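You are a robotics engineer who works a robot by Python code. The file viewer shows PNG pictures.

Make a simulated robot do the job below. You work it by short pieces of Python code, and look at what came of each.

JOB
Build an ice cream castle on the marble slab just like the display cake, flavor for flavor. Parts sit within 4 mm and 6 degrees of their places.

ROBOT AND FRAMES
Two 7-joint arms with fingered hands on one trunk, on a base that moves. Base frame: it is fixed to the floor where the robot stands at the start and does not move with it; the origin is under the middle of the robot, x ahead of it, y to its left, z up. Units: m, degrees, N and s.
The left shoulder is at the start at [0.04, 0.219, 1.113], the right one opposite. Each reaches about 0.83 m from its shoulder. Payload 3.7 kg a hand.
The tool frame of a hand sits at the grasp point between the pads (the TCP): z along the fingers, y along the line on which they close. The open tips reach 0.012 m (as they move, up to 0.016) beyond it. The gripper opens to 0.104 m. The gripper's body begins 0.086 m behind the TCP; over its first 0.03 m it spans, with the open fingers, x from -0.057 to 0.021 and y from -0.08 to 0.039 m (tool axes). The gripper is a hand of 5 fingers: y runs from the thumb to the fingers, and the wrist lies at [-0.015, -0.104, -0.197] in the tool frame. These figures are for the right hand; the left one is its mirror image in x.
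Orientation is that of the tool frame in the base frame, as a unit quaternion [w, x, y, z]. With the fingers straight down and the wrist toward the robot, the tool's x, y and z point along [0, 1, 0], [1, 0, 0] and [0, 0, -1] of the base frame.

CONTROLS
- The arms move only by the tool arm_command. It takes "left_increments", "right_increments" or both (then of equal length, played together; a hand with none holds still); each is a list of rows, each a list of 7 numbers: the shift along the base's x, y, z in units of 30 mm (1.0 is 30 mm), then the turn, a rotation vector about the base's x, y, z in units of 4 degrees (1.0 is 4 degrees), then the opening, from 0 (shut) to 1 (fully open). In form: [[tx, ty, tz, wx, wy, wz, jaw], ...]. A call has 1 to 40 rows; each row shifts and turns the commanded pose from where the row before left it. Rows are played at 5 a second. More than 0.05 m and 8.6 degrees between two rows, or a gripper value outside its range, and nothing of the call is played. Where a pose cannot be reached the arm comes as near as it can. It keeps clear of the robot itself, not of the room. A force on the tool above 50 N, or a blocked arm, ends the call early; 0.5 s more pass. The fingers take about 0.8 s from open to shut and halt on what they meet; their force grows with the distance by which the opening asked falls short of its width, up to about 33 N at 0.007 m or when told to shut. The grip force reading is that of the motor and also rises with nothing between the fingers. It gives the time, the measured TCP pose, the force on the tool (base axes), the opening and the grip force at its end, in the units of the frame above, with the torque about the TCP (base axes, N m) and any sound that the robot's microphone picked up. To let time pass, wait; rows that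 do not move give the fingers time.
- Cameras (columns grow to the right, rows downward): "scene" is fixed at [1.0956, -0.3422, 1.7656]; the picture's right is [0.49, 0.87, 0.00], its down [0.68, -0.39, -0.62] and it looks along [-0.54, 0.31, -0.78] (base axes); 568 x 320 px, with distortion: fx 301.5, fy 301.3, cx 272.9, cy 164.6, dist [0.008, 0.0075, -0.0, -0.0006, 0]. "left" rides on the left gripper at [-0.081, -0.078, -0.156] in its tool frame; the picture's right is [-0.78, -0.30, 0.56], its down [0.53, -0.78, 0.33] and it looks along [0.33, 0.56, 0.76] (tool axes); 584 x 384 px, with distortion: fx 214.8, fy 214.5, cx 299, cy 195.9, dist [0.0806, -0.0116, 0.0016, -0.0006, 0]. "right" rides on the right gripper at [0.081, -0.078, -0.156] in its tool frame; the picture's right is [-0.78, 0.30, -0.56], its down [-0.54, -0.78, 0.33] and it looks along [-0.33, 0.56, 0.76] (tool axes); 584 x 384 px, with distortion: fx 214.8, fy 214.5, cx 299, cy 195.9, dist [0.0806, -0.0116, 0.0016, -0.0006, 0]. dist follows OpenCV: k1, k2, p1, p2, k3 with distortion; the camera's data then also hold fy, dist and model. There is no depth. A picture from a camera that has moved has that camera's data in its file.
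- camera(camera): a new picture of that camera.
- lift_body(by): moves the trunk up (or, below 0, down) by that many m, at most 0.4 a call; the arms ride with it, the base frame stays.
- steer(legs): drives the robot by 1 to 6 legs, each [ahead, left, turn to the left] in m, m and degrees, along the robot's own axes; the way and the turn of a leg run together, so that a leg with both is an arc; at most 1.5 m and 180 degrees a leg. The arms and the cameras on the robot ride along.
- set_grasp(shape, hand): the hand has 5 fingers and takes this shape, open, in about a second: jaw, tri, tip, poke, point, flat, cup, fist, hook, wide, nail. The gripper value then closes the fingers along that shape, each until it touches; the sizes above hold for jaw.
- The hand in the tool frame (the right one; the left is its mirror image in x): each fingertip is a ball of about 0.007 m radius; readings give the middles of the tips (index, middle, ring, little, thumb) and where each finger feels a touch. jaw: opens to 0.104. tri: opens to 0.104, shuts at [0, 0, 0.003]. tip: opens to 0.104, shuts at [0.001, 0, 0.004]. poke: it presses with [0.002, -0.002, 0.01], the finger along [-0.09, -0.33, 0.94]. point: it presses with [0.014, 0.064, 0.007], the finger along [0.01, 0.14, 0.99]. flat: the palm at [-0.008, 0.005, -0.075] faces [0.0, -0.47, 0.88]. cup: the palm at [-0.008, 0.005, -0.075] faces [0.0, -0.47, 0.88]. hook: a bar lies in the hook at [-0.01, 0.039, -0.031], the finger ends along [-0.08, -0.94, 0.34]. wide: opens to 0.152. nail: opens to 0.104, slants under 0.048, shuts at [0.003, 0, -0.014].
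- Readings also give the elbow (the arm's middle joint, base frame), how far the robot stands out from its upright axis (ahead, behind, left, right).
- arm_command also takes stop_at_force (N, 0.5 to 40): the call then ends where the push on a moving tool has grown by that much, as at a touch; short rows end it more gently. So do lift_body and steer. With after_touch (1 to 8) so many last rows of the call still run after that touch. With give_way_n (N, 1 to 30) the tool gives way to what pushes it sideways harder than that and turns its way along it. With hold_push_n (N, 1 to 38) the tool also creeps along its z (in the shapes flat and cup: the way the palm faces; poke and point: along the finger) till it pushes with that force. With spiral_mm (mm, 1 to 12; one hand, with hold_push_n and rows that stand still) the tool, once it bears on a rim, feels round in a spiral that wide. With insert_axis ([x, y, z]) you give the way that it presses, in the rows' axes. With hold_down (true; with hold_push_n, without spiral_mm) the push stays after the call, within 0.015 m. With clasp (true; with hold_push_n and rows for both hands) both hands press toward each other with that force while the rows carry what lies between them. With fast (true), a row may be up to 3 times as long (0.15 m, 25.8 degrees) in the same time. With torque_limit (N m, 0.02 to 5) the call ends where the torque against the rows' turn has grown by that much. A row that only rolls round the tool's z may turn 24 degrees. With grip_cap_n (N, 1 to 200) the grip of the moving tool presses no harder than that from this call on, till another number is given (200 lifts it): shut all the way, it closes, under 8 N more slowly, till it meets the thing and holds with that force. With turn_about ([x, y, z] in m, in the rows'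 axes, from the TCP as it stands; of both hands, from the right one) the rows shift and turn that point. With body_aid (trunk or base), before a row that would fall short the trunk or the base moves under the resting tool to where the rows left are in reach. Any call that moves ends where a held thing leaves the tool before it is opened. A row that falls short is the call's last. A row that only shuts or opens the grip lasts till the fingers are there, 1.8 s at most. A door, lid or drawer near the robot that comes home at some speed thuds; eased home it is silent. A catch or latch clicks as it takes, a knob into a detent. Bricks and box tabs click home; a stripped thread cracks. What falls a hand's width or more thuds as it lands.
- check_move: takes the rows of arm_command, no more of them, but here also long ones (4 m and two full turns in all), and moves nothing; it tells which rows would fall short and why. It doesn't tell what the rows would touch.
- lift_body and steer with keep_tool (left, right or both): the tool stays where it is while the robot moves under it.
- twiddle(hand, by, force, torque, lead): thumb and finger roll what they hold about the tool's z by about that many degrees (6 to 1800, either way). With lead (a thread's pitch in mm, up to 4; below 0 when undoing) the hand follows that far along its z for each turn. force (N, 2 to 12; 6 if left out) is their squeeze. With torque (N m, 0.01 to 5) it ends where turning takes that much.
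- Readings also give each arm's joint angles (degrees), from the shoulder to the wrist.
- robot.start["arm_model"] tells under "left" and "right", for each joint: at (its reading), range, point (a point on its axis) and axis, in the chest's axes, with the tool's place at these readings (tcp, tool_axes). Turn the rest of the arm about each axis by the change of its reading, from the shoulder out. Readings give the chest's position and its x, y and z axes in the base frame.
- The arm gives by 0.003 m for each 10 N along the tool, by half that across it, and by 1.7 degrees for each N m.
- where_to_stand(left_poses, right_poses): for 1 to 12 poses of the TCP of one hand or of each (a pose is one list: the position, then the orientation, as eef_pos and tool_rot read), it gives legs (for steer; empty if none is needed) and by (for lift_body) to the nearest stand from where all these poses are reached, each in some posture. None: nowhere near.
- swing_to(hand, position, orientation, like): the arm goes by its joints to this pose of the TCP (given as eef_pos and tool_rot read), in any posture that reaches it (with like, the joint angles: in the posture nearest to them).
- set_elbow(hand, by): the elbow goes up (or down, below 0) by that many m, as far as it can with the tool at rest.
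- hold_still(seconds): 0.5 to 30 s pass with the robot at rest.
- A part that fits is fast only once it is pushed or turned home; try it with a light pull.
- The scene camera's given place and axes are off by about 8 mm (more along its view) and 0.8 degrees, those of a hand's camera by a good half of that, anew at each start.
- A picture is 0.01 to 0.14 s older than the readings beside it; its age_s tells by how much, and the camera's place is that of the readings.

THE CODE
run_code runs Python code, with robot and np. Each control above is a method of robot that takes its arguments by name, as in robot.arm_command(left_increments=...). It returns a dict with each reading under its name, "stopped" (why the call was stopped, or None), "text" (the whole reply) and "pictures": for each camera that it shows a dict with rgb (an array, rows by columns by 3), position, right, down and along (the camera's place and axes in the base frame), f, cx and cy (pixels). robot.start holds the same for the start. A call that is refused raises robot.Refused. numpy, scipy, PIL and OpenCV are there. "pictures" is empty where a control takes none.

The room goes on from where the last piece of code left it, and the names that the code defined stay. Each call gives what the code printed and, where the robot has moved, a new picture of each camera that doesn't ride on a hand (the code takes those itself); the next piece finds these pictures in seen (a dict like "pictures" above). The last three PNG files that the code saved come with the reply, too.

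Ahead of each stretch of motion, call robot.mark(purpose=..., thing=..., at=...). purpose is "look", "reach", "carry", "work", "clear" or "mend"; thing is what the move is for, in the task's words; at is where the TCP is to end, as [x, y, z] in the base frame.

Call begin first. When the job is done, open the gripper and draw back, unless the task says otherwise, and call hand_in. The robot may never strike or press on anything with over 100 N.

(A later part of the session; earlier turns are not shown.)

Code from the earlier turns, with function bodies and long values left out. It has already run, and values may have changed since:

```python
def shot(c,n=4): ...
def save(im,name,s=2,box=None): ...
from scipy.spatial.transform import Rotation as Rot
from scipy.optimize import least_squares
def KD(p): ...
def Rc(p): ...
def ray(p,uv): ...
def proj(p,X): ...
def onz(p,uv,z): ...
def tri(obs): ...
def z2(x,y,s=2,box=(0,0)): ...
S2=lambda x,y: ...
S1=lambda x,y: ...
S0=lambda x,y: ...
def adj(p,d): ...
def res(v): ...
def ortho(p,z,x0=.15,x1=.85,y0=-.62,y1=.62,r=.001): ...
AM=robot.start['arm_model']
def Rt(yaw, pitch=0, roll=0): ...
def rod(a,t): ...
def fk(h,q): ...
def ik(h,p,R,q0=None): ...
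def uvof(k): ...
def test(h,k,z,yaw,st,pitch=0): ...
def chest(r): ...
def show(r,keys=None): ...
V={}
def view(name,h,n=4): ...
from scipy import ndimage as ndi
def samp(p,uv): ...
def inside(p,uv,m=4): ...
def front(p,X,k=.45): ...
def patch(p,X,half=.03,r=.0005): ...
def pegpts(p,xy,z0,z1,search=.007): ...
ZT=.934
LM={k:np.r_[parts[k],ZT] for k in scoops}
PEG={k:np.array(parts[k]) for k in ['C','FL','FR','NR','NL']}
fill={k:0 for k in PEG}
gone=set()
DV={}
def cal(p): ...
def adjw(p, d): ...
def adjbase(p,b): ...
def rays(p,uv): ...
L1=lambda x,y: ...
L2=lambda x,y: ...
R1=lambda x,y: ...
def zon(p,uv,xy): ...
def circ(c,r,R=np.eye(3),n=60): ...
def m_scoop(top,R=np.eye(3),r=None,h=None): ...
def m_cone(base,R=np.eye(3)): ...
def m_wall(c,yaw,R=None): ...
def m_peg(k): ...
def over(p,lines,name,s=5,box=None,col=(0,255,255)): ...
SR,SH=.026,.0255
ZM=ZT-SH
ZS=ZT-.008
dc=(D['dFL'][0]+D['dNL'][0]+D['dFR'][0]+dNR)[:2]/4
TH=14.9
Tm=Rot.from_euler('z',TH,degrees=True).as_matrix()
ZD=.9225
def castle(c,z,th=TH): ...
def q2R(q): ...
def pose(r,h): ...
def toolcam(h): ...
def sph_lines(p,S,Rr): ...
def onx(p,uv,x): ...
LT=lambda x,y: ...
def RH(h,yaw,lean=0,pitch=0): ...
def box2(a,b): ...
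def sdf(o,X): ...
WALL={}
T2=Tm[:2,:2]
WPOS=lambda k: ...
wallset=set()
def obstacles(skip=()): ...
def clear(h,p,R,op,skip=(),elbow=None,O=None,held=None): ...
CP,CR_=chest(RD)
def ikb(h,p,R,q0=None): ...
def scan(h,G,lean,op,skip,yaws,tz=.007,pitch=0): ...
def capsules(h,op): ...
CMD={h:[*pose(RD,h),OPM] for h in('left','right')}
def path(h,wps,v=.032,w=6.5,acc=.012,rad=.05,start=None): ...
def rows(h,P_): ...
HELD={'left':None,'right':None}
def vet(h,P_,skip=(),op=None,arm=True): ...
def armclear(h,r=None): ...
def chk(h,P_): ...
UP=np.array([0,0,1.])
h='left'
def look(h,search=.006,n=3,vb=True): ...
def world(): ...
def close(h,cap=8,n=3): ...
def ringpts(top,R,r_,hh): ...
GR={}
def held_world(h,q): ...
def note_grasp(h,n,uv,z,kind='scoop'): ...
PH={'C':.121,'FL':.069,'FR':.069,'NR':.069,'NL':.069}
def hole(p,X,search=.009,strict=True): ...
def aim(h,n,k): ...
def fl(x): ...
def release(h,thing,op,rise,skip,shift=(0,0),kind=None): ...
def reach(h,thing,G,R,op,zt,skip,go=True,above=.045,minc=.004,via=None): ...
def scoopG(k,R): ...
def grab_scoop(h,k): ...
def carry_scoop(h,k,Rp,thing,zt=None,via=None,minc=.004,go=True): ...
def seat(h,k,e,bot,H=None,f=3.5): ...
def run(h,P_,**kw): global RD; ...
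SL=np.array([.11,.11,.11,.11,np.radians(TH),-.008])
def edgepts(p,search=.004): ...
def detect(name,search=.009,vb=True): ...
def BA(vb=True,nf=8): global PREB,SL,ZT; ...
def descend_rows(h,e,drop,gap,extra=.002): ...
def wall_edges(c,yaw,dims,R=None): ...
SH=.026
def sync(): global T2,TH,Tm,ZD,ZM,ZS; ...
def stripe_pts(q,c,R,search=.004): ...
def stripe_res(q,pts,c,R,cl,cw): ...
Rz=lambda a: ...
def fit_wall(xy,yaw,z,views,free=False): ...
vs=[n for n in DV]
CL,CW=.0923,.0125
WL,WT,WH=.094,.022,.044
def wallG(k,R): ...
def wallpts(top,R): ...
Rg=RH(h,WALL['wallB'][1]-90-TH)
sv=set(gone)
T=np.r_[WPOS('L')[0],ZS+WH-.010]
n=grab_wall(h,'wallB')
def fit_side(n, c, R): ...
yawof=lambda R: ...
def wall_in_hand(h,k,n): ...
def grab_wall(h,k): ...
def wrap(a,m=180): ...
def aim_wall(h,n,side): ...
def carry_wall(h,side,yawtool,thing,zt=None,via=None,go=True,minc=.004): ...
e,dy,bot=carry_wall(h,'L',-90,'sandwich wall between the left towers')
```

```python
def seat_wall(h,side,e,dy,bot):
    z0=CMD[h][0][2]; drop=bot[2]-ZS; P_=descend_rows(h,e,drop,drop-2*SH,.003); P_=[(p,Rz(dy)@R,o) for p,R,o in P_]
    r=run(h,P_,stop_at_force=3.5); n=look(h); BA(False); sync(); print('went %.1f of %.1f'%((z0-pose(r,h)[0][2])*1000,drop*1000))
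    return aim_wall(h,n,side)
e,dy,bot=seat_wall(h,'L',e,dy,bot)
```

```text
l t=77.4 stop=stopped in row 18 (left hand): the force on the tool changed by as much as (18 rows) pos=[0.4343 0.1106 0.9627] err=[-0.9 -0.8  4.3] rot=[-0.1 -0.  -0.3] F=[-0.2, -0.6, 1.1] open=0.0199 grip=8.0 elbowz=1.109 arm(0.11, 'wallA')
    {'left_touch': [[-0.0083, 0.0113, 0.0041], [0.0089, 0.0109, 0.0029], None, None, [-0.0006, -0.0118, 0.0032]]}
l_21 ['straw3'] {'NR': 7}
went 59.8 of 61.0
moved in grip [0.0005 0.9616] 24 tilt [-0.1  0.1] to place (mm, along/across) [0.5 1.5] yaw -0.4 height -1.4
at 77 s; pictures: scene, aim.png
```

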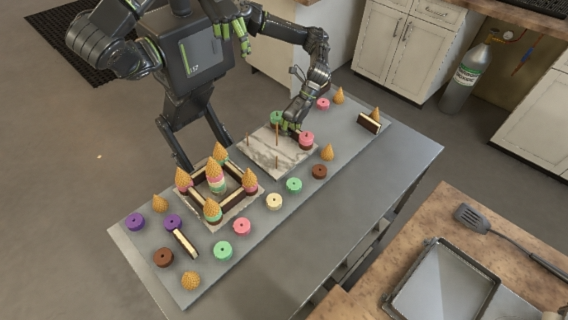

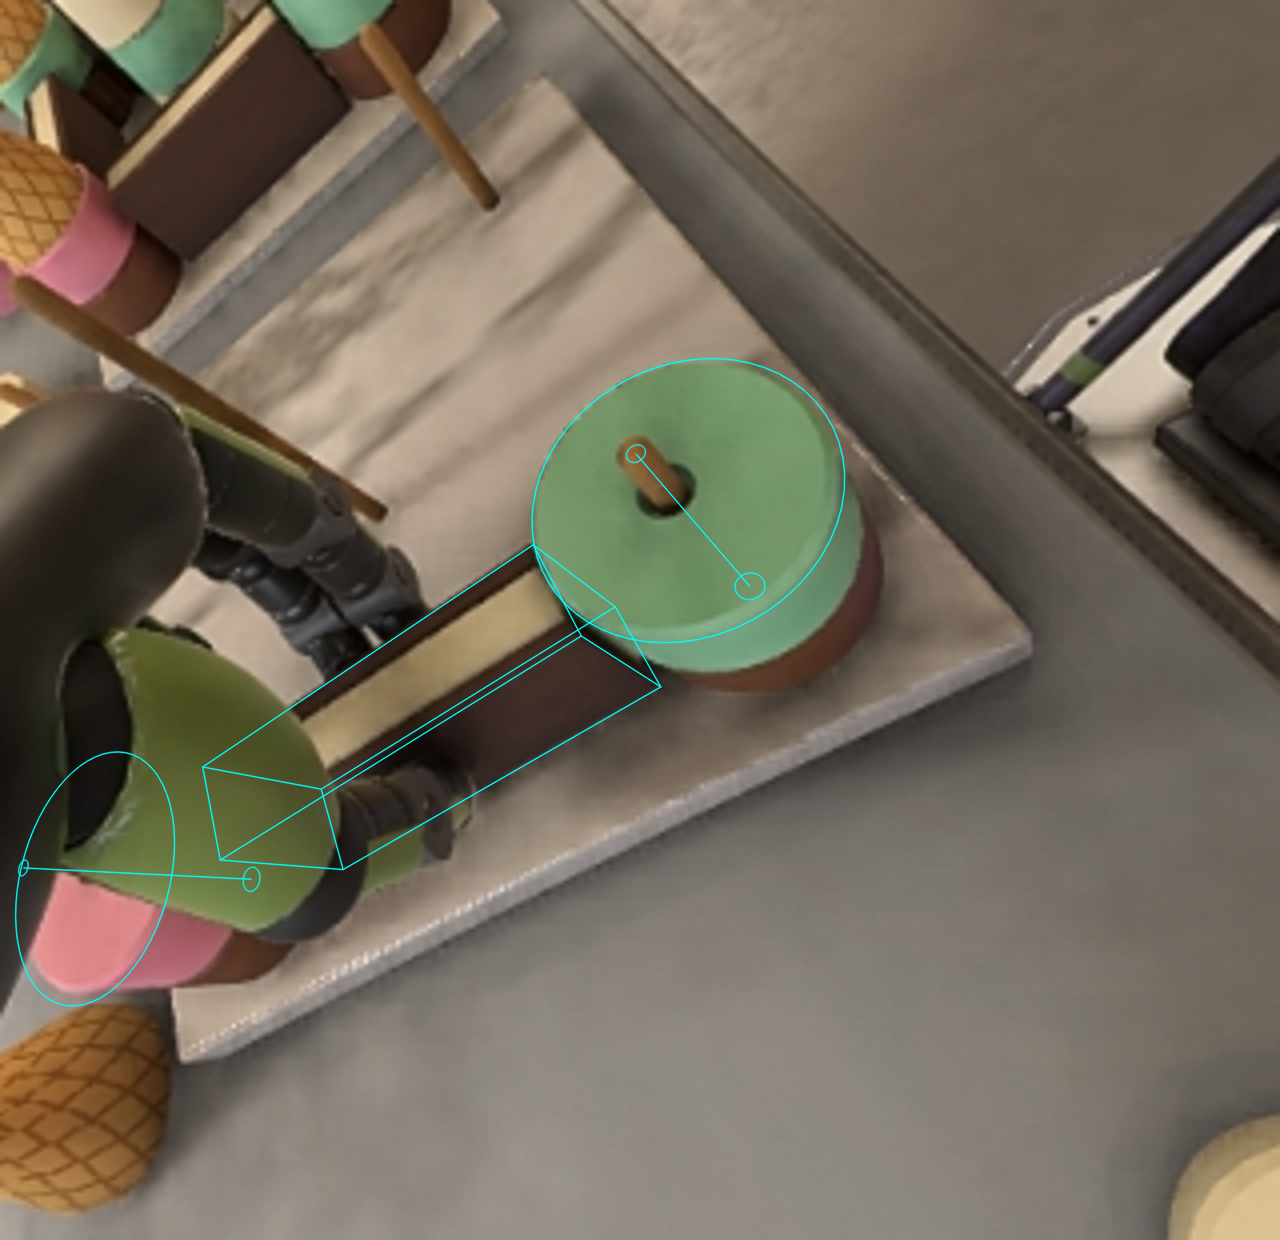

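```python
wallset.add('L')
release(h,'sandwich wall',.042,.058,['wL'])
n=look(h); BA(False); sync(); xy,yw=WPOS('L'); c,R,x,cnt=fit_side(n,np.r_[xy,ZS+WH],Rz(yw)); print('left wall off',x,cnt)
Rg=RH(h,-68,22); reach(h,'vanilla scoop',scoopG('van1',Rg),Rg,.072,1.025,['van1'])
n=grab_scoop(h,'van1')
over(DV[n],m_scoop(held_world(h,DV[n])[0]),'grab.png',6,(230,160,390,320))
```

```text
release vet (0.0208, 'towFL', 'curl', 0, 5)
l t=80.4 stop=(6 rows) pos=[0.4342 0.1099 1.0185] err=[-0.1 -0.7 -2.2] rot=[ 0. -0. -0.] F=[-1.2, 0.0, 0.2] open=0.0429 grip=0.1 elbowz=1.134 arm(0.131, 'wallA')
l_22 ['straw3'] {'C': 5, 'NR': 9}
left wall off [0.001  0.2852] 33
reach 12 (0.0264, 'pegC', 'fing', 0, 12) every row is in reach
l t=83.0 stop=(12 rows) pos=[0.3156 0.2162 0.9268] err=[-0.8  1.2 -1.7] rot=[-0.  -0.3 -0.1] F=[0.6, 0.4, 2.0] open=0.0730 grip=0.1 elbowz=1.137 arm(0.09, 'cone1')
    {'left_touch': [None, [0.0123, 0.0426, 0.0121], None, None, None]}
l_23 ['van1', 'mint2', 'van2'] {'C': 9, 'FR': 3, 'NR': 4}
mid in tool [0.0003 0.0009 0.0026]
l t=84.7 stop=(1 rows) pos=[0.3159 0.2163 0.9269] err=[ 0.1  0.5 -0.4] rot=[-0.1 -0.1 -0. ] F=[1.2, -0.7, 2.2] open=0.0489 grip=0.1 elbowz=1.137 arm(0.089, 'cone1')
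    {'left_touch': [None, [0.0124, 0.0284, 0.0104], None, None, None]}
   tips [[-0.0088, 0.0306, 0.0043], [0.0086, 0.03, 0.004], [0.0009, -0.0345, 0.0036]]
l_24 ['mint2', 'van2'] {'C': 9, 'FR': 3, 'NR': 4}
held ref in tool [-0.004  -0.0015 -0.0068]
at 85 s; pictures: scene, grab.png
```

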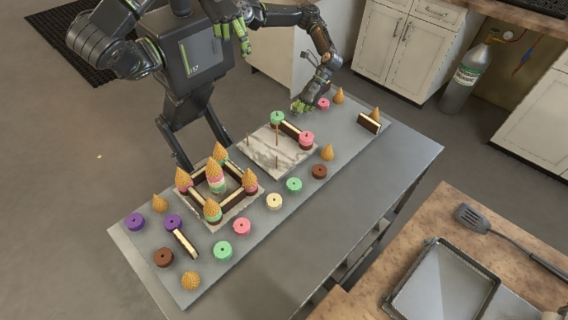

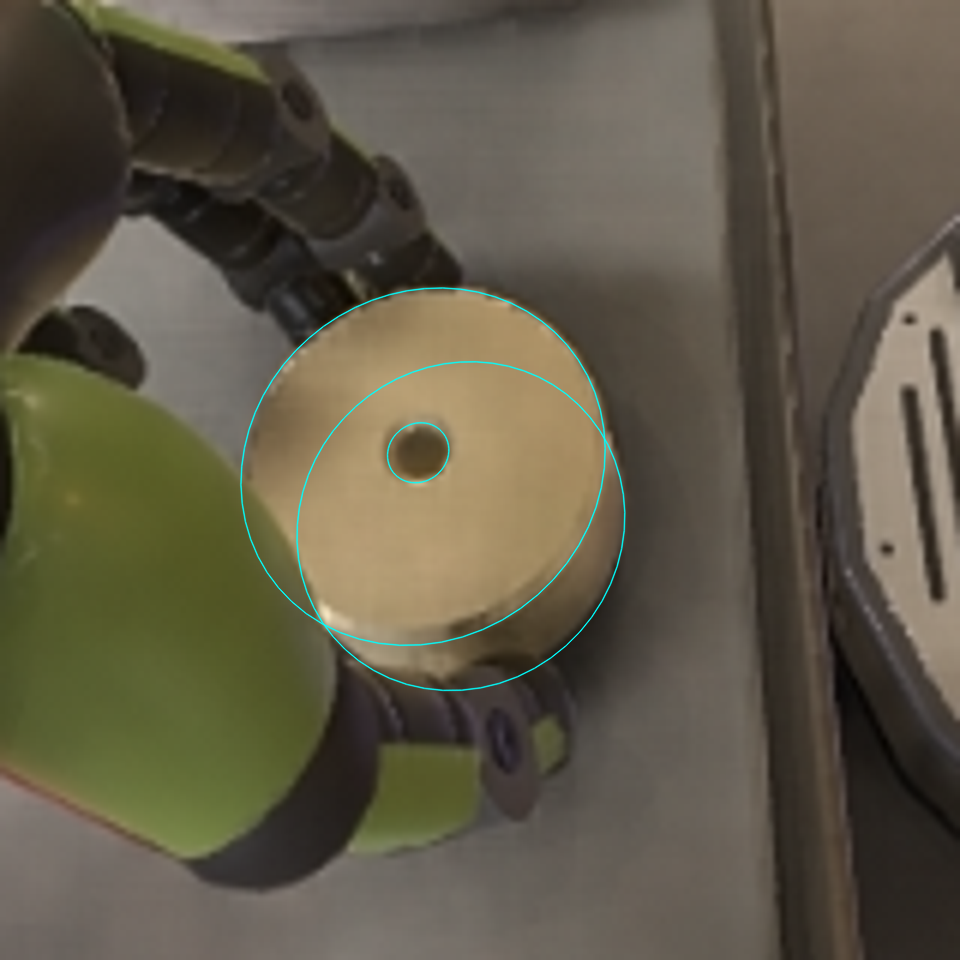

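```python
r=robot.hold_still(seconds=0.5); RD=r
print({k:r.get(k) for k in ['left_eef_pos','left_opening','left_finger_force','left_touch','left_force','left_mean force','left_fingertips']})
```

```text
{'left_eef_pos': [0.3157, 0.216, 0.9272], 'left_opening': 0.0465, 'left_finger_force': 7.6, 'left_touch': [[-0.0062, 0.0228, 0.0039], [0.0107, 0.0257, 0.0092], None, None, [-0.0015, -0.0277, 0.0031]], 'left_force': [1.0, -1.0, 2.4], 'left_mean force': [0.87, -1.16, 3.11], 'left_fingertips': [[-0.0095, 0.0291, 0.004], [0.0094, 0.0285, 0.0042], [0.0254, -0.0074, -0.0561], [0.0363, -0.0088, -0.0621], [-0.0005, -0.0336, 0.0028]]}
at 85 s; pictures: scene
```

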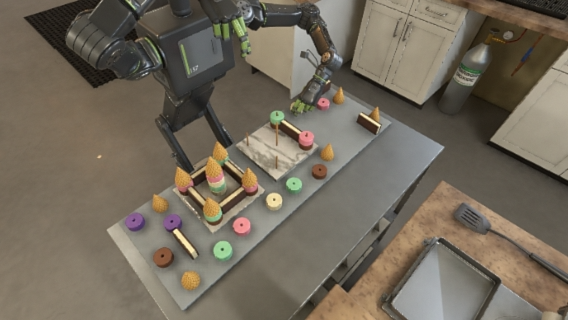

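```python
n=look(h); BA(False); sync(); hh=hole(DV[n],LM['van1'],.008,False); note_grasp(h,n,hh[0],lambda:ZT); HELD[h]=ringpts(GR[h]['tool'],GR[h]['Rt'],SR,SH)
over(DV[n],m_scoop(held_world(h,DV[n])[0]),'grab.png',6,(230,160,390,320))
e,bot=carry_scoop(h,'C',RH(h,-68,22),'vanilla scoop to the foot of the centre tower')
n=list(V)[-1]; X,M=held_world(h,DV[n]); over(DV[n],m_scoop(X,M)+m_peg('C'),'aim2.png',6,(230,160,390,320))
```

```text
l_25 ['mint2', 'van2'] {'C': 10, 'FR': 4, 'NR': 5}
held ref in tool [-0.0044 -0.0017 -0.0067]
carry 17 (0.0121, 'pegC', 'held', 16, 17) every row is in reach
l t=89.0 stop=(17 rows) pos=[0.4571 0.0373 1.0729] err=[ 0.6 -0.7  0.1] rot=[ 0.   0.4 -0. ] F=[-0.9, 0.0, -0.3] open=0.0434 grip=8.2 elbowz=1.150 arm(0.137, 'wallA')
    {'left_touch': [[-0.008, 0.0232, 0.0031], [0.0076, 0.0224, 0.0041], None, None, [-0.0014, -0.0269, 0.0028]]}
l_26 ['straw3', 'mint3', 'choc4'] {'NR': 8}
hole moved in grip [0. 0. 0.] tilt [ 0.5 -0.2] to peg (mm) [ 0.6 -1. ] gap 6.0
at 89 s; pictures: scene, grab.png, aim.png, aim2.png
```

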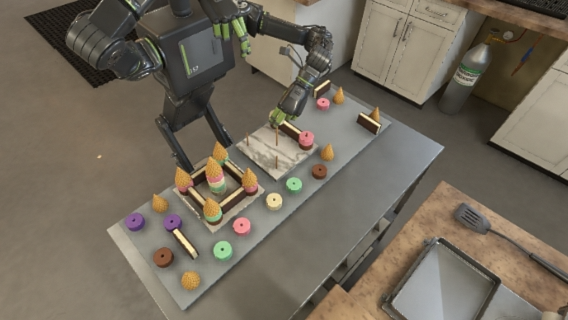

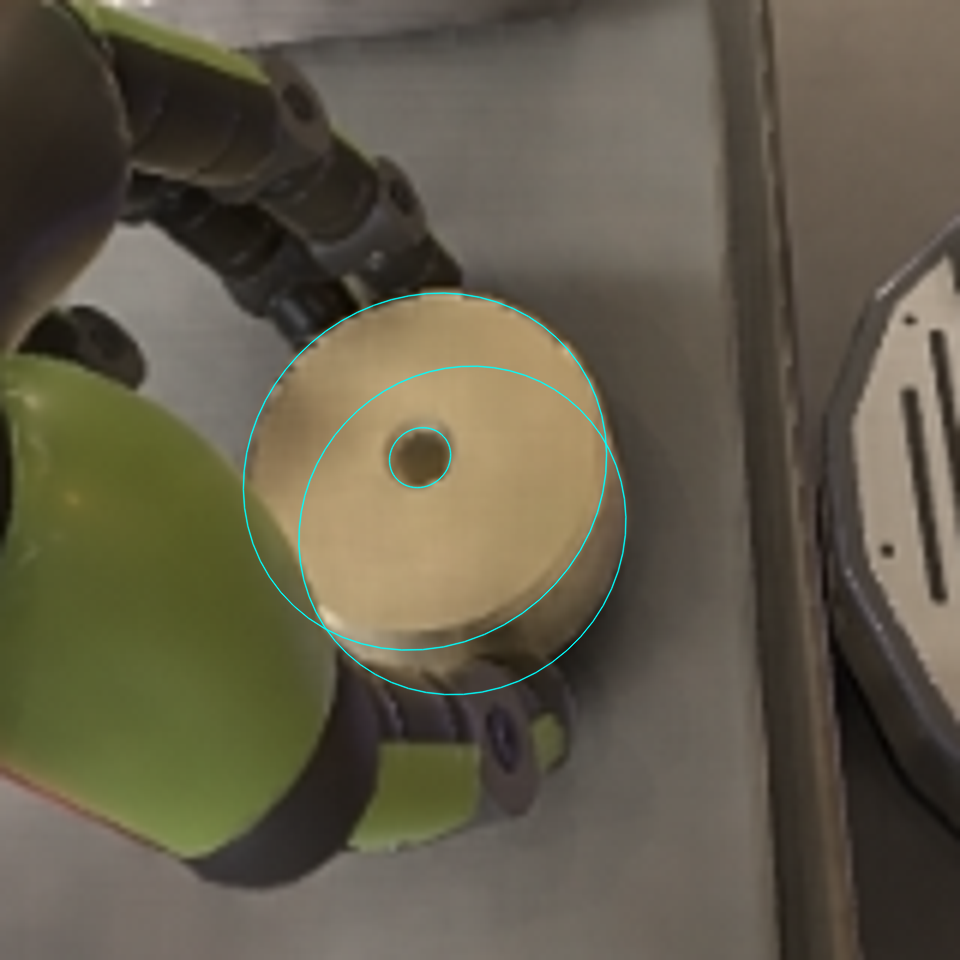

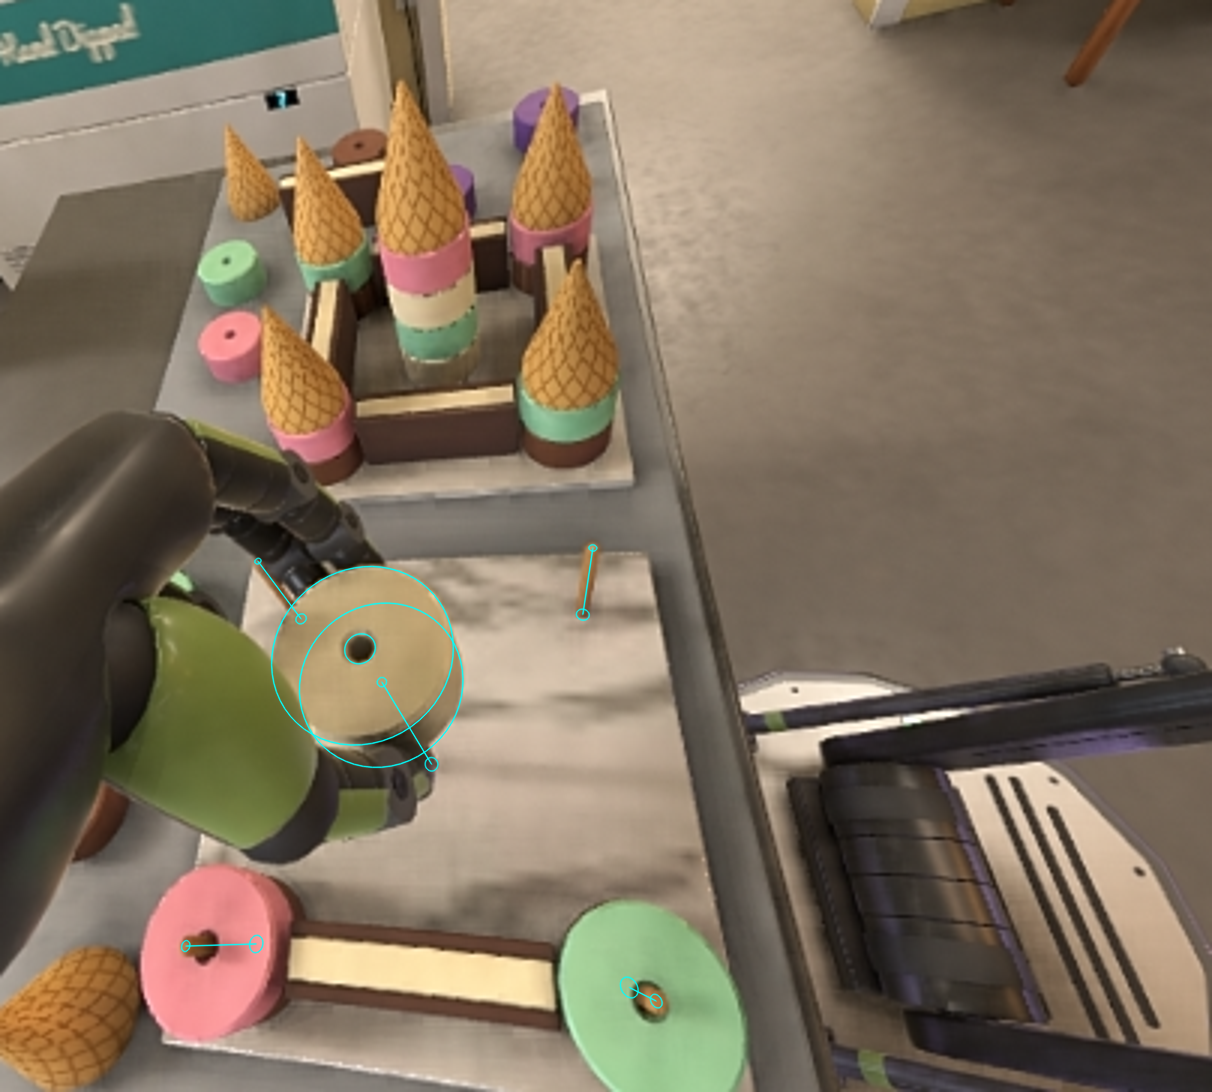

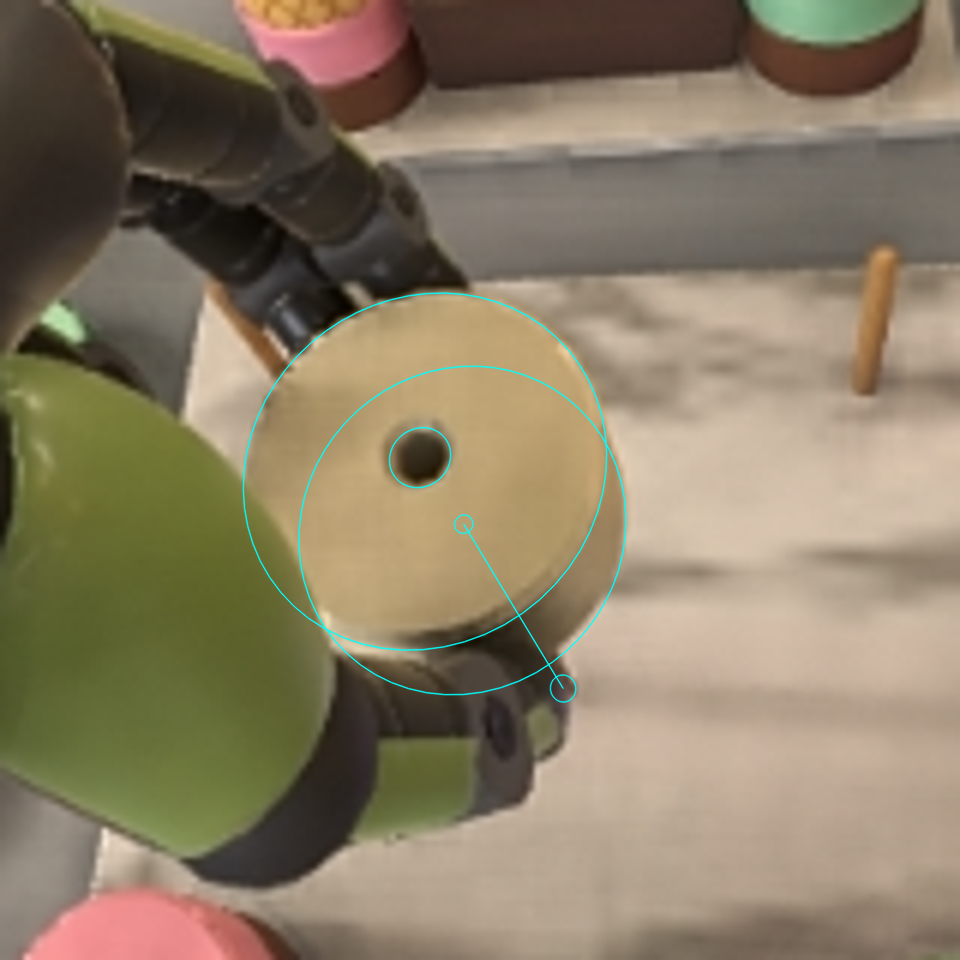

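```python
im=V[n]['rgb'][40:185,245:400].astype(float); im=np.clip(255*(im/255)**.75,0,255).astype(np.uint8); save(im,'d.png',7)
q=DV[n]
for i in range(4):
    d=np.r_[q['position'][:2]-dc,0]; d/=np.linalg.norm(d); X=np.r_[dc,ZD+(i+.6)*SH]+d*SR; c=samp(V[n],proj(q,X))[0]; print(i,c,c/c.sum())
P_=descend_rows(h,e,bot[2]-ZS,bot[2]-ZS-PH['C'],0); sv=HELD[h]; HELD[h]=None; print(len(P_),vet(h,P_,['slab','mat'],op=.047)); HELD[h]=sv
```

```text
0 [86.3806 71.5492 50.1613] [0.4151 0.3438 0.2411]
1 [106.1759 142.6597 108.8529] [0.2968 0.3988 0.3043]
2 [196.0835 173.2996 131.2996] [0.3916 0.3461 0.2622]
3 [189.6028 108.6028 114.6028] [0.4593 0.2631 0.2776]
29 (0.0093, 'pegC', 'thumb', 17, 29)
at 89 s; pictures: d.png
```

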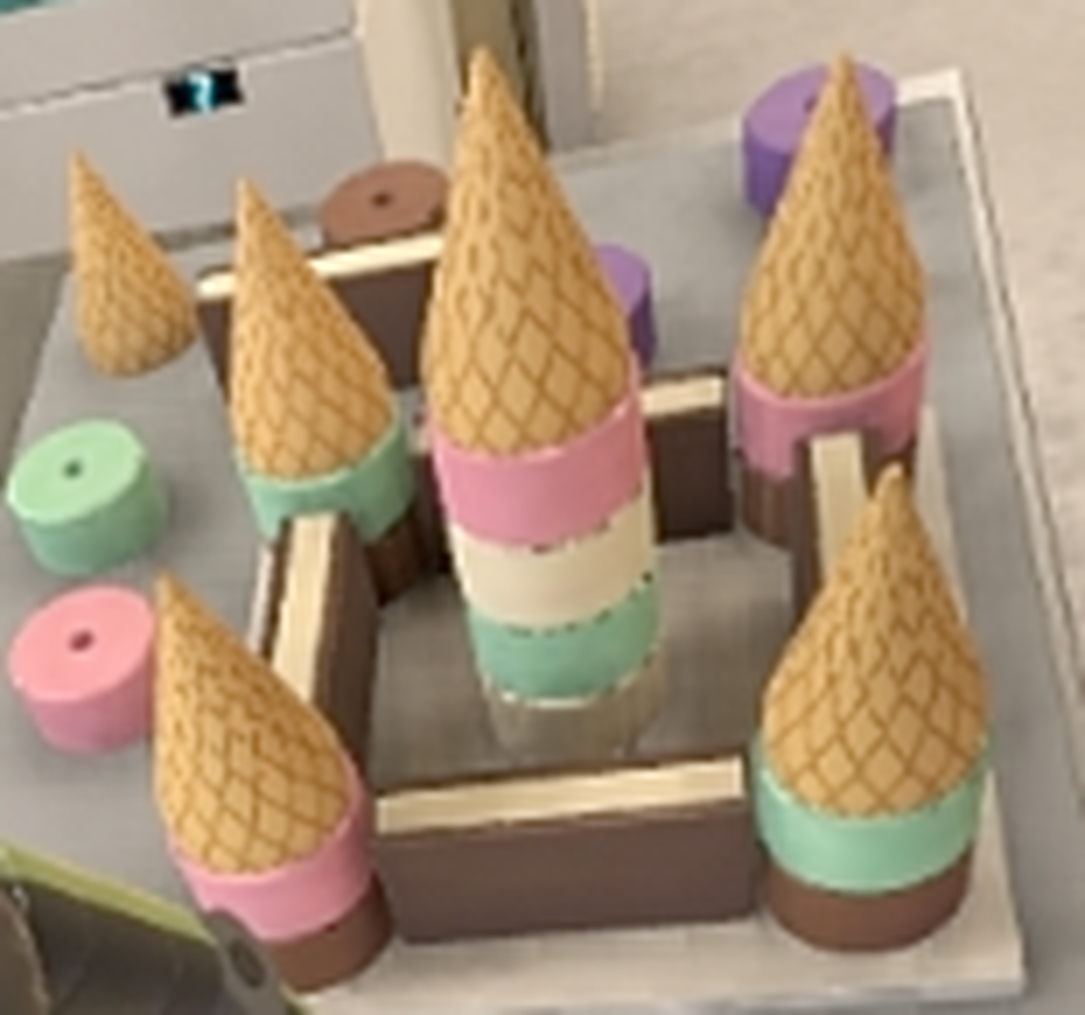

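```python
seat(h,'C',e,bot)
```

```text
l t=95.6 stop=stopped in row 30 (left hand): the force on the tool changed by as much as (30 rows) pos=[0.4563 0.0376 0.9465] err=[-1.2  1.   3.6] rot=[-0.1 -0.   0. ] F=[-0.2, -0.4, 2.2] open=0.0434 grip=8.4 elbowz=1.096 arm(0.088, 'wallA')
    {'left_touch': [[-0.0065, 0.0224, 0.0027], [0.009, 0.0223, 0.0054], None, None, [-0.0009, -0.0283, 0.0035]]}
l_27 ['van2', 'straw3'] {'NR': 9}
went 126.4 of 127.0 mm; left by picture 0.0
at 96 s; pictures: scene, seat.png
```

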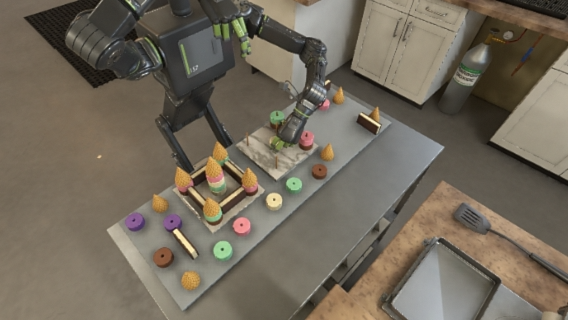

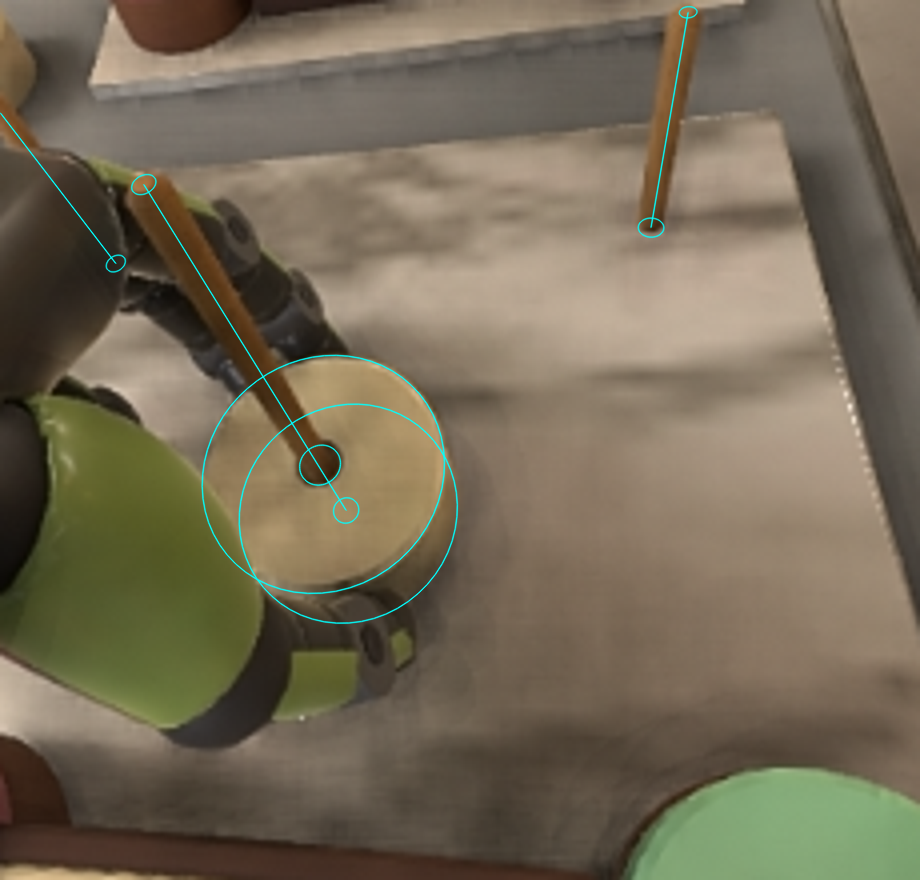

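```python
def elbow_est(h,p,R,dz=0,ez=None):
    W=p+R@np.array([-.015 if h=='right' else .015,-.104,-.197]); S=CP+CR_@np.array(AM[h]['point'][1]); a,b=.318,.2935
    d=W-S; L=min(np.linalg.norm(d),a+b-1e-4); d/=np.linalg.norm(d); x=(a*a-b*b+L*L)/(2*L); rr=np.sqrt(max(a*a-x*x,0)); c=S+d*x
    u=UP-d*d[2]; u/=np.linalg.norm(u); o=np.cross(u,d)*(1 if h=='left' else -1)
    z=(ez if ez is not None else 1.105+.3*(W[2]-1.127))+dz; s_=np.clip((z-c[2])/(rr*u[2]+1e-9),-1,1)
    return c+rr*(s_*u+np.sqrt(1-s_*s_)*o)
print(elbow_est(h,*pose(RD,h)),RD['left_elbow'])
def vetarm(h,P_,ez=None):
    O=obstacles(); worst=(9,)
    for i,(p,R,o) in enumerate(P_):
        W=p+R@np.array([-.015 if h=='right' else .015,-.104,-.197]); el=elbow_est(h,p,R,-.01,ez); E=W+np.linspace(0,1,14)[:,None]*(el-W); Rr=np.linspace(.042,.062,14)
        c=min((round(float((sdf(o_,E)-Rr).min()),3),k) for k,o_ in O.items())
        if c[0]<worst[0]: worst=c+(i,)
    return worst
def scoopG(k,R): return LM[k]-UP*(.0110-.009*abs(R[2,0])*.8)-R[:,2]*.004
def close(h,cap=8,n=1):
    p,R,o=CMD[h]; r=run(h,[(p,R,0.)]*n,grip_cap_n=cap)
    if r[h+'_finger_force']<cap*.6: r=run(h,[(*CMD[h][:2],0.)]*2)
    print('   tips',np.array(r[h+'_fingertips'])[[0,1,4]].tolist()); assert r[h+'_finger_force']>cap*.6; return r
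release(h,'vanilla scoop',.068,.125,['towC','slab'])
Rg=RH(h,-40,19); P_=reach(h,'mint scoop',scoopG('mint2',Rg),Rg,.072,1.065,['mint2'],go=False); a=vetarm(h,P_); print(a); assert a[0]>.02
reach(h,'mint scoop',scoopG('mint2',Rg),Rg,.072,1.065,['mint2'])
n=grab_scoop(h,'mint2')
e,bot=carry_scoop(h,'C',RH(h,-55,19),'mint scoop onto the centre tower')
```

```text
[0.2231 0.3385 1.1039] [0.2216, 0.3356, 1.0961]
release vet (0.0123, 'pegC', 'thumb', 0, 8)
l t=98.5 stop=(9 rows) pos=[0.457  0.0369 1.0706] err=[ 0.7 -0.7 -0.9] rot=[ 0.1  0.1 -0. ] F=[-0.3, 0.0, 0.1] open=0.0709 grip=0.1 elbowz=1.150 arm(0.135, 'wallA')
reach 14 (0.0132, 'slab', 'tip', 12, 14) every row is in reach
(0.063, 'pegFL', 13)
reach 14 (0.0132, 'slab', 'tip', 12, 14) every row is in reach
l t=102.3 stop=(14 rows) pos=[0.637  0.0002 0.9332] err=[ 1.  -1.5  2.2] rot=[ 0.1 -0.   0. ] F=[0.5, 0.6, 1.0] open=0.0736 grip=0.1 elbowz=1.117 arm(0.073, 'pegFL')
l_28 ['choc3', 'mint2', 'van2', 'straw3', 'mint3'] {'FR': 4}
mid in tool [ 0.001  -0.0021  0.0083]
l t=104.0 stop=(1 rows) pos=[ 0.6369 -0.      0.9333] err=[ 0.2 -0.6  0.8] rot=[ 0. -0.  0.] F=[0.1, -0.4, 0.9] open=0.0439 grip=7.7 elbowz=1.117 arm(0.073, 'pegFL')
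    {'left_touch': [[-0.0076, 0.0216, 0.004], [0.0067, 0.0213, 0.0051], None, None, [-0.0009, -0.0281, 0.0029]]}
   tips [[-0.0083, 0.0269, 0.0038], [0.009, 0.0262, 0.0039], [0.0001, -0.0333, 0.0028]]
l_29 ['choc3', 'van2', 'straw3', 'mint3'] {'FR': 4}
held ref in tool [-0.0025 -0.0027 -0.0031]
carry 16 (0.0122, 'pegC', 'held', 15, 16) every row is in reach
l t=108.5 stop=(16 rows) pos=[0.4564 0.0369 1.0775] err=[-0.5 -0.8 -1. ] rot=[0.3 0.1 0.4] F=[0.1, 0.2, 0.2] open=0.0426 grip=8.2 elbowz=1.162 arm(0.149, 'wallA')
    {'left_touch': [[-0.0079, 0.021, 0.0041], [0.007, 0.0211, 0.0035], None, None, [-0.0016, -0.0291, 0.003]]}
l_30 ['van2', 'straw3', 'mint3', 'pur1'] {'NR': 9}
hole moved in grip [-0.5  0.3  0. ] tilt [ 0.  -0.1] to peg (mm) [ 2.7 -0.7] gap 6.8
at 108 s; pictures: scene, aim.png
```

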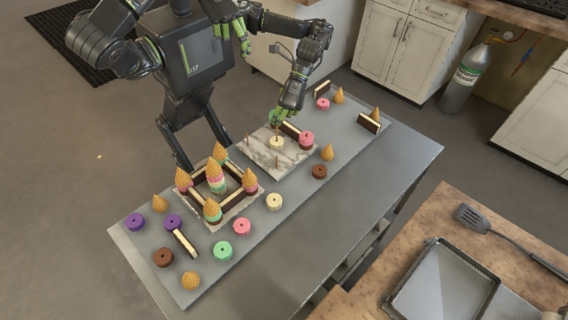

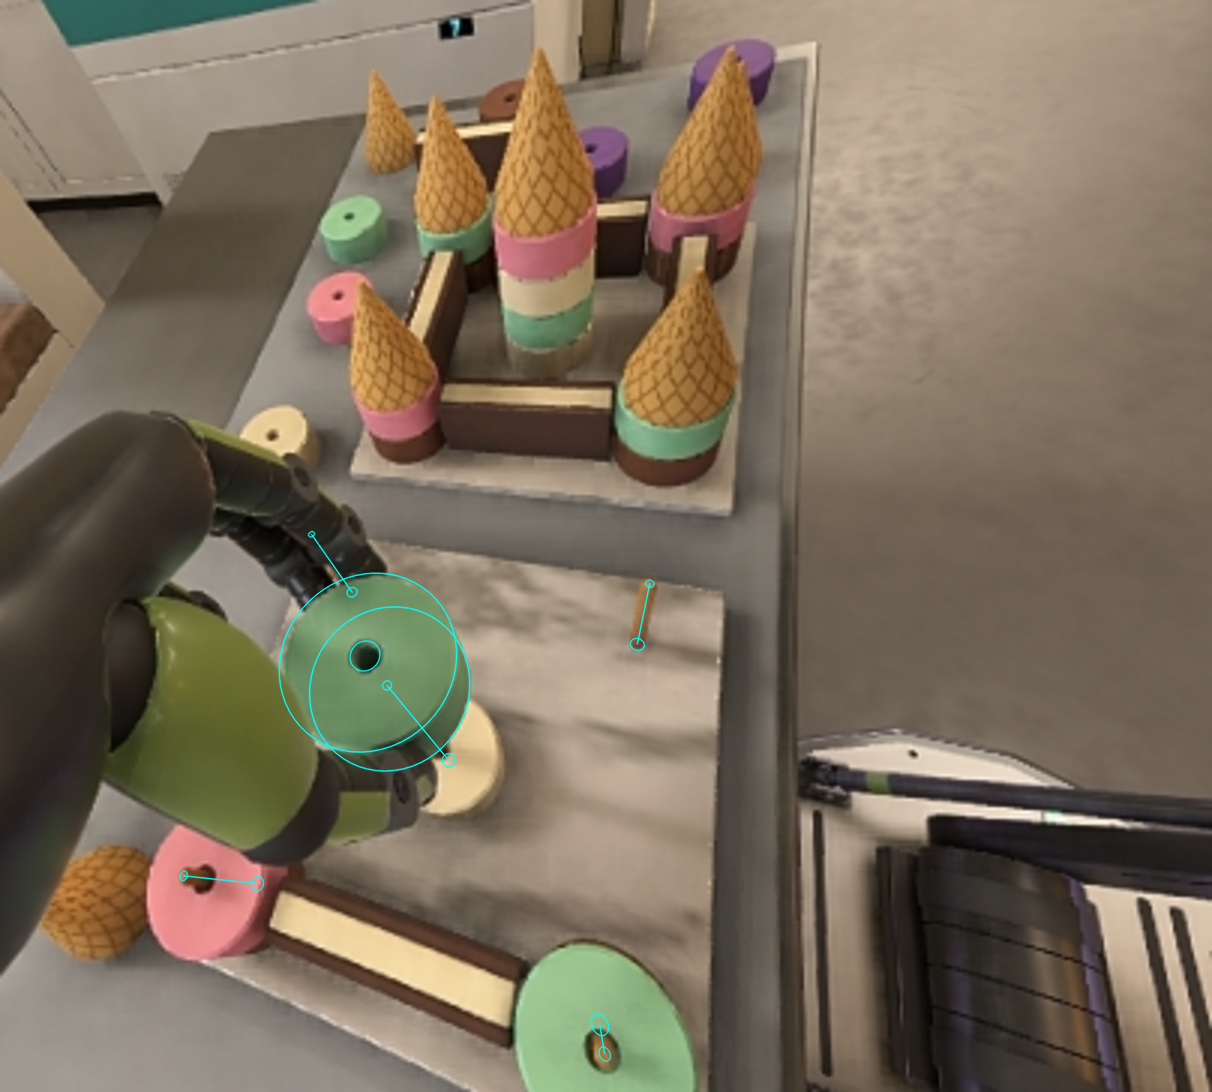

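```python
seat(h,'C',e,bot)
def scan(h,G,lean,op,skip,yaws,tz=.004,pitch=0,ez=None):
    out=[]
    for yw in yaws:
        R=RH(h,yw,lean,pitch); p=np.array(G)-R[:,2]*tz; qq,e,mg,el=ikb(h,p,R)
        c=clear(h,p,R,op,tuple(skip)+('mat','slab')); a=vetarm(h,[(p,R,op)],ez)
        out.append('%d: %.0f %s/%s a%.0f m%d%s'%(yw,c[0]*1000,c[1],c[2],a[0]*1000,mg.min(),'!' if e>1 else ''))
    print(h,skip,' | '.join(out))
scan('left',np.r_[PEG['FR'],ZS+.0145],0,.07,['pegFR'],range(-90,16,15))
scan('left',LM['choc3']-[0,0,.011],0,.072,['choc3'],range(-60,16,15))
scan('left',LM['van2']-[0,0,.011],0,.072,['van2'],range(-75,1,15))
for ez in (1.11,1.25):
  print(ez)
  for k in ['straw3','mint3','choc4']: scan('right',LM[k]-[0,0,.011],0,.072,[k],range(-30,91,15),ez=ez)
  for k in ['FR','NR']: scan('right',np.r_[PEG[k],ZS+.0145+(SH if k=='FR' else 0)],0,.07,['peg'+k],range(-30,91,15),ez=ez)
  for ln in (0,-15,-25): scan('right',np.r_[WPOS('R')[0],ZS+.03],ln,.042,[],[90,-90],ez=ez);scan('right',np.r_[WALL['wallD'][0],ZM+.03],ln,.042,['wallD'],[90,-90],ez=ez)
```

```text
l t=114.3 stop=stopped in row 26 (left hand): the force on the tool changed by as much as (26 rows) pos=[0.459  0.0375 0.9759] err=[-0.2  1.   2.9] rot=[ 0.  -0.1  0. ] F=[-1.1, 0.7, 0.3] open=0.0418 grip=7.9 elbowz=1.113 arm(0.105, 'wallA')
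    {'left_touch': [[-0.008, 0.0213, 0.0036], [0.0067, 0.0198, 0.0049], None, None, [-0.0009, -0.0282, 0.0036]]}
l_31 ['van2'] {'C': 7, 'NR': 9}
went 101.9 of 101.8 mm; left by picture 0.1
left ['pegFR'] -90: 34 pegC/cam a75 m38 | -75: 36 towC/thumb a68 m41 | -60: 30 pegC/wrist a58 m43 | -45: 20 pegC/wrist a51 m43 | -30: 17 pegC/wrist a49 m41 | -15: 21 pegC/wrist a49 m38 | 0: 31 pegC/wrist a48 m33 | 15: 43 towC/curl a46 m27
left ['choc3'] -60: 14 cone3/tip a93 m40 | -45: 20 cone3/tip a87 m43 | -30: 29 cone3/tip a85 m45 | -15: 40 cone3/tip a81 m44 | 0: 39 cone3/curl a68 m41 | 15: 34 cone3/curl a53 m37
left ['van2'] -75: 48 straw3/fing a44 m2 | -60: 45 dcFL/thumb a8 m14 | -45: 29 dcFL/cam a11 m16 | -30: 23 dcFL/cam a11 m16 | -15: 22 dFL/thumb a15 m13 | 0: 13 dcFL/wrist a27 m8
1.11
right ['straw3'] -30: 25 mint3/fing a-7 m37 | -15: 12 dcFR/wrist a7 m46 | 0: 2 dcFR/wrist a28 m55 | 15: -2 dcFR/wrist a37 m59 | 30: 4 dcFR/wrist a40 m60 | 45: 17 dcFR/wrist a46 m53 | 60: 24 dFR/thumb a45 m45 | 75: 22 dcFR/cam a26 m36 | 90: 16 mint3/tip a6 m25
right ['mint3'] -30: 16 dcFR/wrist a37 m45 | -15: 25 dcFR/wrist a44 m54 | 0: 36 dcFR/cam a58 m61 | 15: 20 dcFR/cam a73 m63 | 30: 21 dcFR/cam a72 m58 | 45: 19 wallD/thumb a67 m46 | 60: 19 wallD/thumb a12 m30 | 75: 12 straw3/fing a60 m5! | 90: 7 straw3/fing a60 m5!
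right ['choc4'] -30: 23 wallD/thumb a100 m52 | -15: 33 wallD/thumb a110 m54 | 0: 32 cone4/fing a121 m59 | 15: 24 wallD/fing a130 m66 | 30: 13 wallD/fing a131 m55 | 45: 5 wallD/fing a126 m48 | 60: -1 wallD/fing a107 m33 | 75: -4 wallD/fing a89 m20 | 90: -4 wallD/fing a106 m5!
right ['pegFR'] -30: 31 towC/thumb a11 m20 | -15: 37 towC/thumb a4 m29 | 0: 45 towC/thumb a9 m35 | 15: 55 towC/thumb a15 m39 | 30: 65 towC/thumb a17 m40 | 45: 60 dcFL/wrist a17 m44 | 60: 52 dcFL/wrist a5 m49 | 75: 48 towC/fing a-4 m52 | 90: 36 towC/fing a-11 m46
right ['pegNR'] -30: 31 dcNL/curl a6 m18 | -15: 36 dcNL/curl a5 m14 | 0: 34 towC/fing a17 m11 | 15: 26 towC/fing a36 m9 | 30: 21 towC/fing a49 m9 | 45: 22 towC/fing a54 m12 | 60: 21 towC/fing a51 m16 | 75: 25 towC/curl a43 m21 | 90: 17 towC/curl a34 m27
right [] 90: 3 towC/fing a10 m44 | -90: 8 towC/thumb a4 m3
right ['wallD'] 90: 6 choc4/tip a49 m17 | -90: 3 choc4/tip a46 m17
right [] 90: 2 towC/fing a31 m31 | -90: 9 towC/thumb a-1 m9
right ['wallD'] 90: 6 choc4/tip a104 m32 | -90: 4 choc4/tip a29 m14
right [] 90: 2 towC/fing a38 m24 | -90: 9 towC/thumb a-1 m3
right ['wallD'] 90: 6 choc4/tip a117 m45 | -90: 4 choc4/tip a6 m10
1.25
right ['straw3'] -30: 25 mint3/fing a11 m37 | -15: 12 dcFR/wrist a17 m46 | 0: 2 dcFR/wrist a33 m55 | 15: -2 dcFR/wrist a38 m59 | 30: 4 dcFR/wrist a40 m60 | 45: 17 dcFR/wrist a49 m53 | 60: 24 dFR/thumb a63 m45 | 75: 22 dcFR/cam a72 m36 | 90: 16 mint3/tip a69 m25
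right ['mint3'] -30: 16 dcFR/wrist a38 m45 | -15: 25 dcFR/wrist a44 m54 | 0: 36 dcFR/cam a58 m61 | 15: 20 dcFR/cam a76 m63 | 30: 21 dcFR/cam a95 m58 | 45: 19 wallD/thumb a112 m46 | 60: 19 wallD/thumb a107 m30 | 75: 12 straw3/fing a70 m5! | 90: 7 straw3/fing a69 m5!
right ['choc4'] -30: 23 wallD/thumb a118 m52 | -15: 33 wallD/thumb a125 m54 | 0: 32 cone4/fing a139 m59 | 15: 24 wallD/fing a154 m66 | 30: 13 wallD/fing a162 m55 | 45: 5 wallD/fing a164 m48 | 60: -1 wallD/fing a164 m33 | 75: -4 wallD/fing a147 m20 | 90: -4 wallD/fing a114 m5!
right ['pegFR'] -30: 31 towC/thumb a85 m20 | -15: 37 towC/thumb a84 m29 | 0: 45 towC/thumb a80 m35 | 15: 55 towC/thumb a73 m39 | 30: 65 towC/thumb a64 m40 | 45: 60 dcFL/wrist a55 m44 | 60: 52 dcFL/wrist a48 m49 | 75: 48 towC/fing a47 m52 | 90: 36 towC/fing a50 m46
right ['pegNR'] -30: 31 dcNL/curl a101 m18 | -15: 36 dcNL/curl a104 m14 | 0: 34 towC/fing a102 m11 | 15: 26 towC/fing a99 m9 | 30: 21 towC/fing a91 m9 | 45: 22 towC/fing a79 m12 | 60: 21 towC/fing a65 m16 | 75: 25 towC/curl a57 m21 | 90: 17 towC/curl a57 m27
right [] 90: 3 towC/fing a42 m44 | -90: 8 towC/thumb a72 m3
right ['wallD'] 90: 6 choc4/tip a145 m17 | -90: 3 choc4/tip a53 m17
right [] 90: 2 towC/fing a56 m31 | -90: 9 towC/thumb a73 m9
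right ['wallD'] 90: 6 choc4/tip a161 m32 | -90: 4 choc4/tip a60 m14
right [] 90: 2 towC/fing a59 m24 | -90: 9 towC/thumb a75 m3
right ['wallD'] 90: 6 choc4/tip a155 m45 | -90: 4 choc4/tip a62 m10
at 114 s; pictures: scene, seat.png
```

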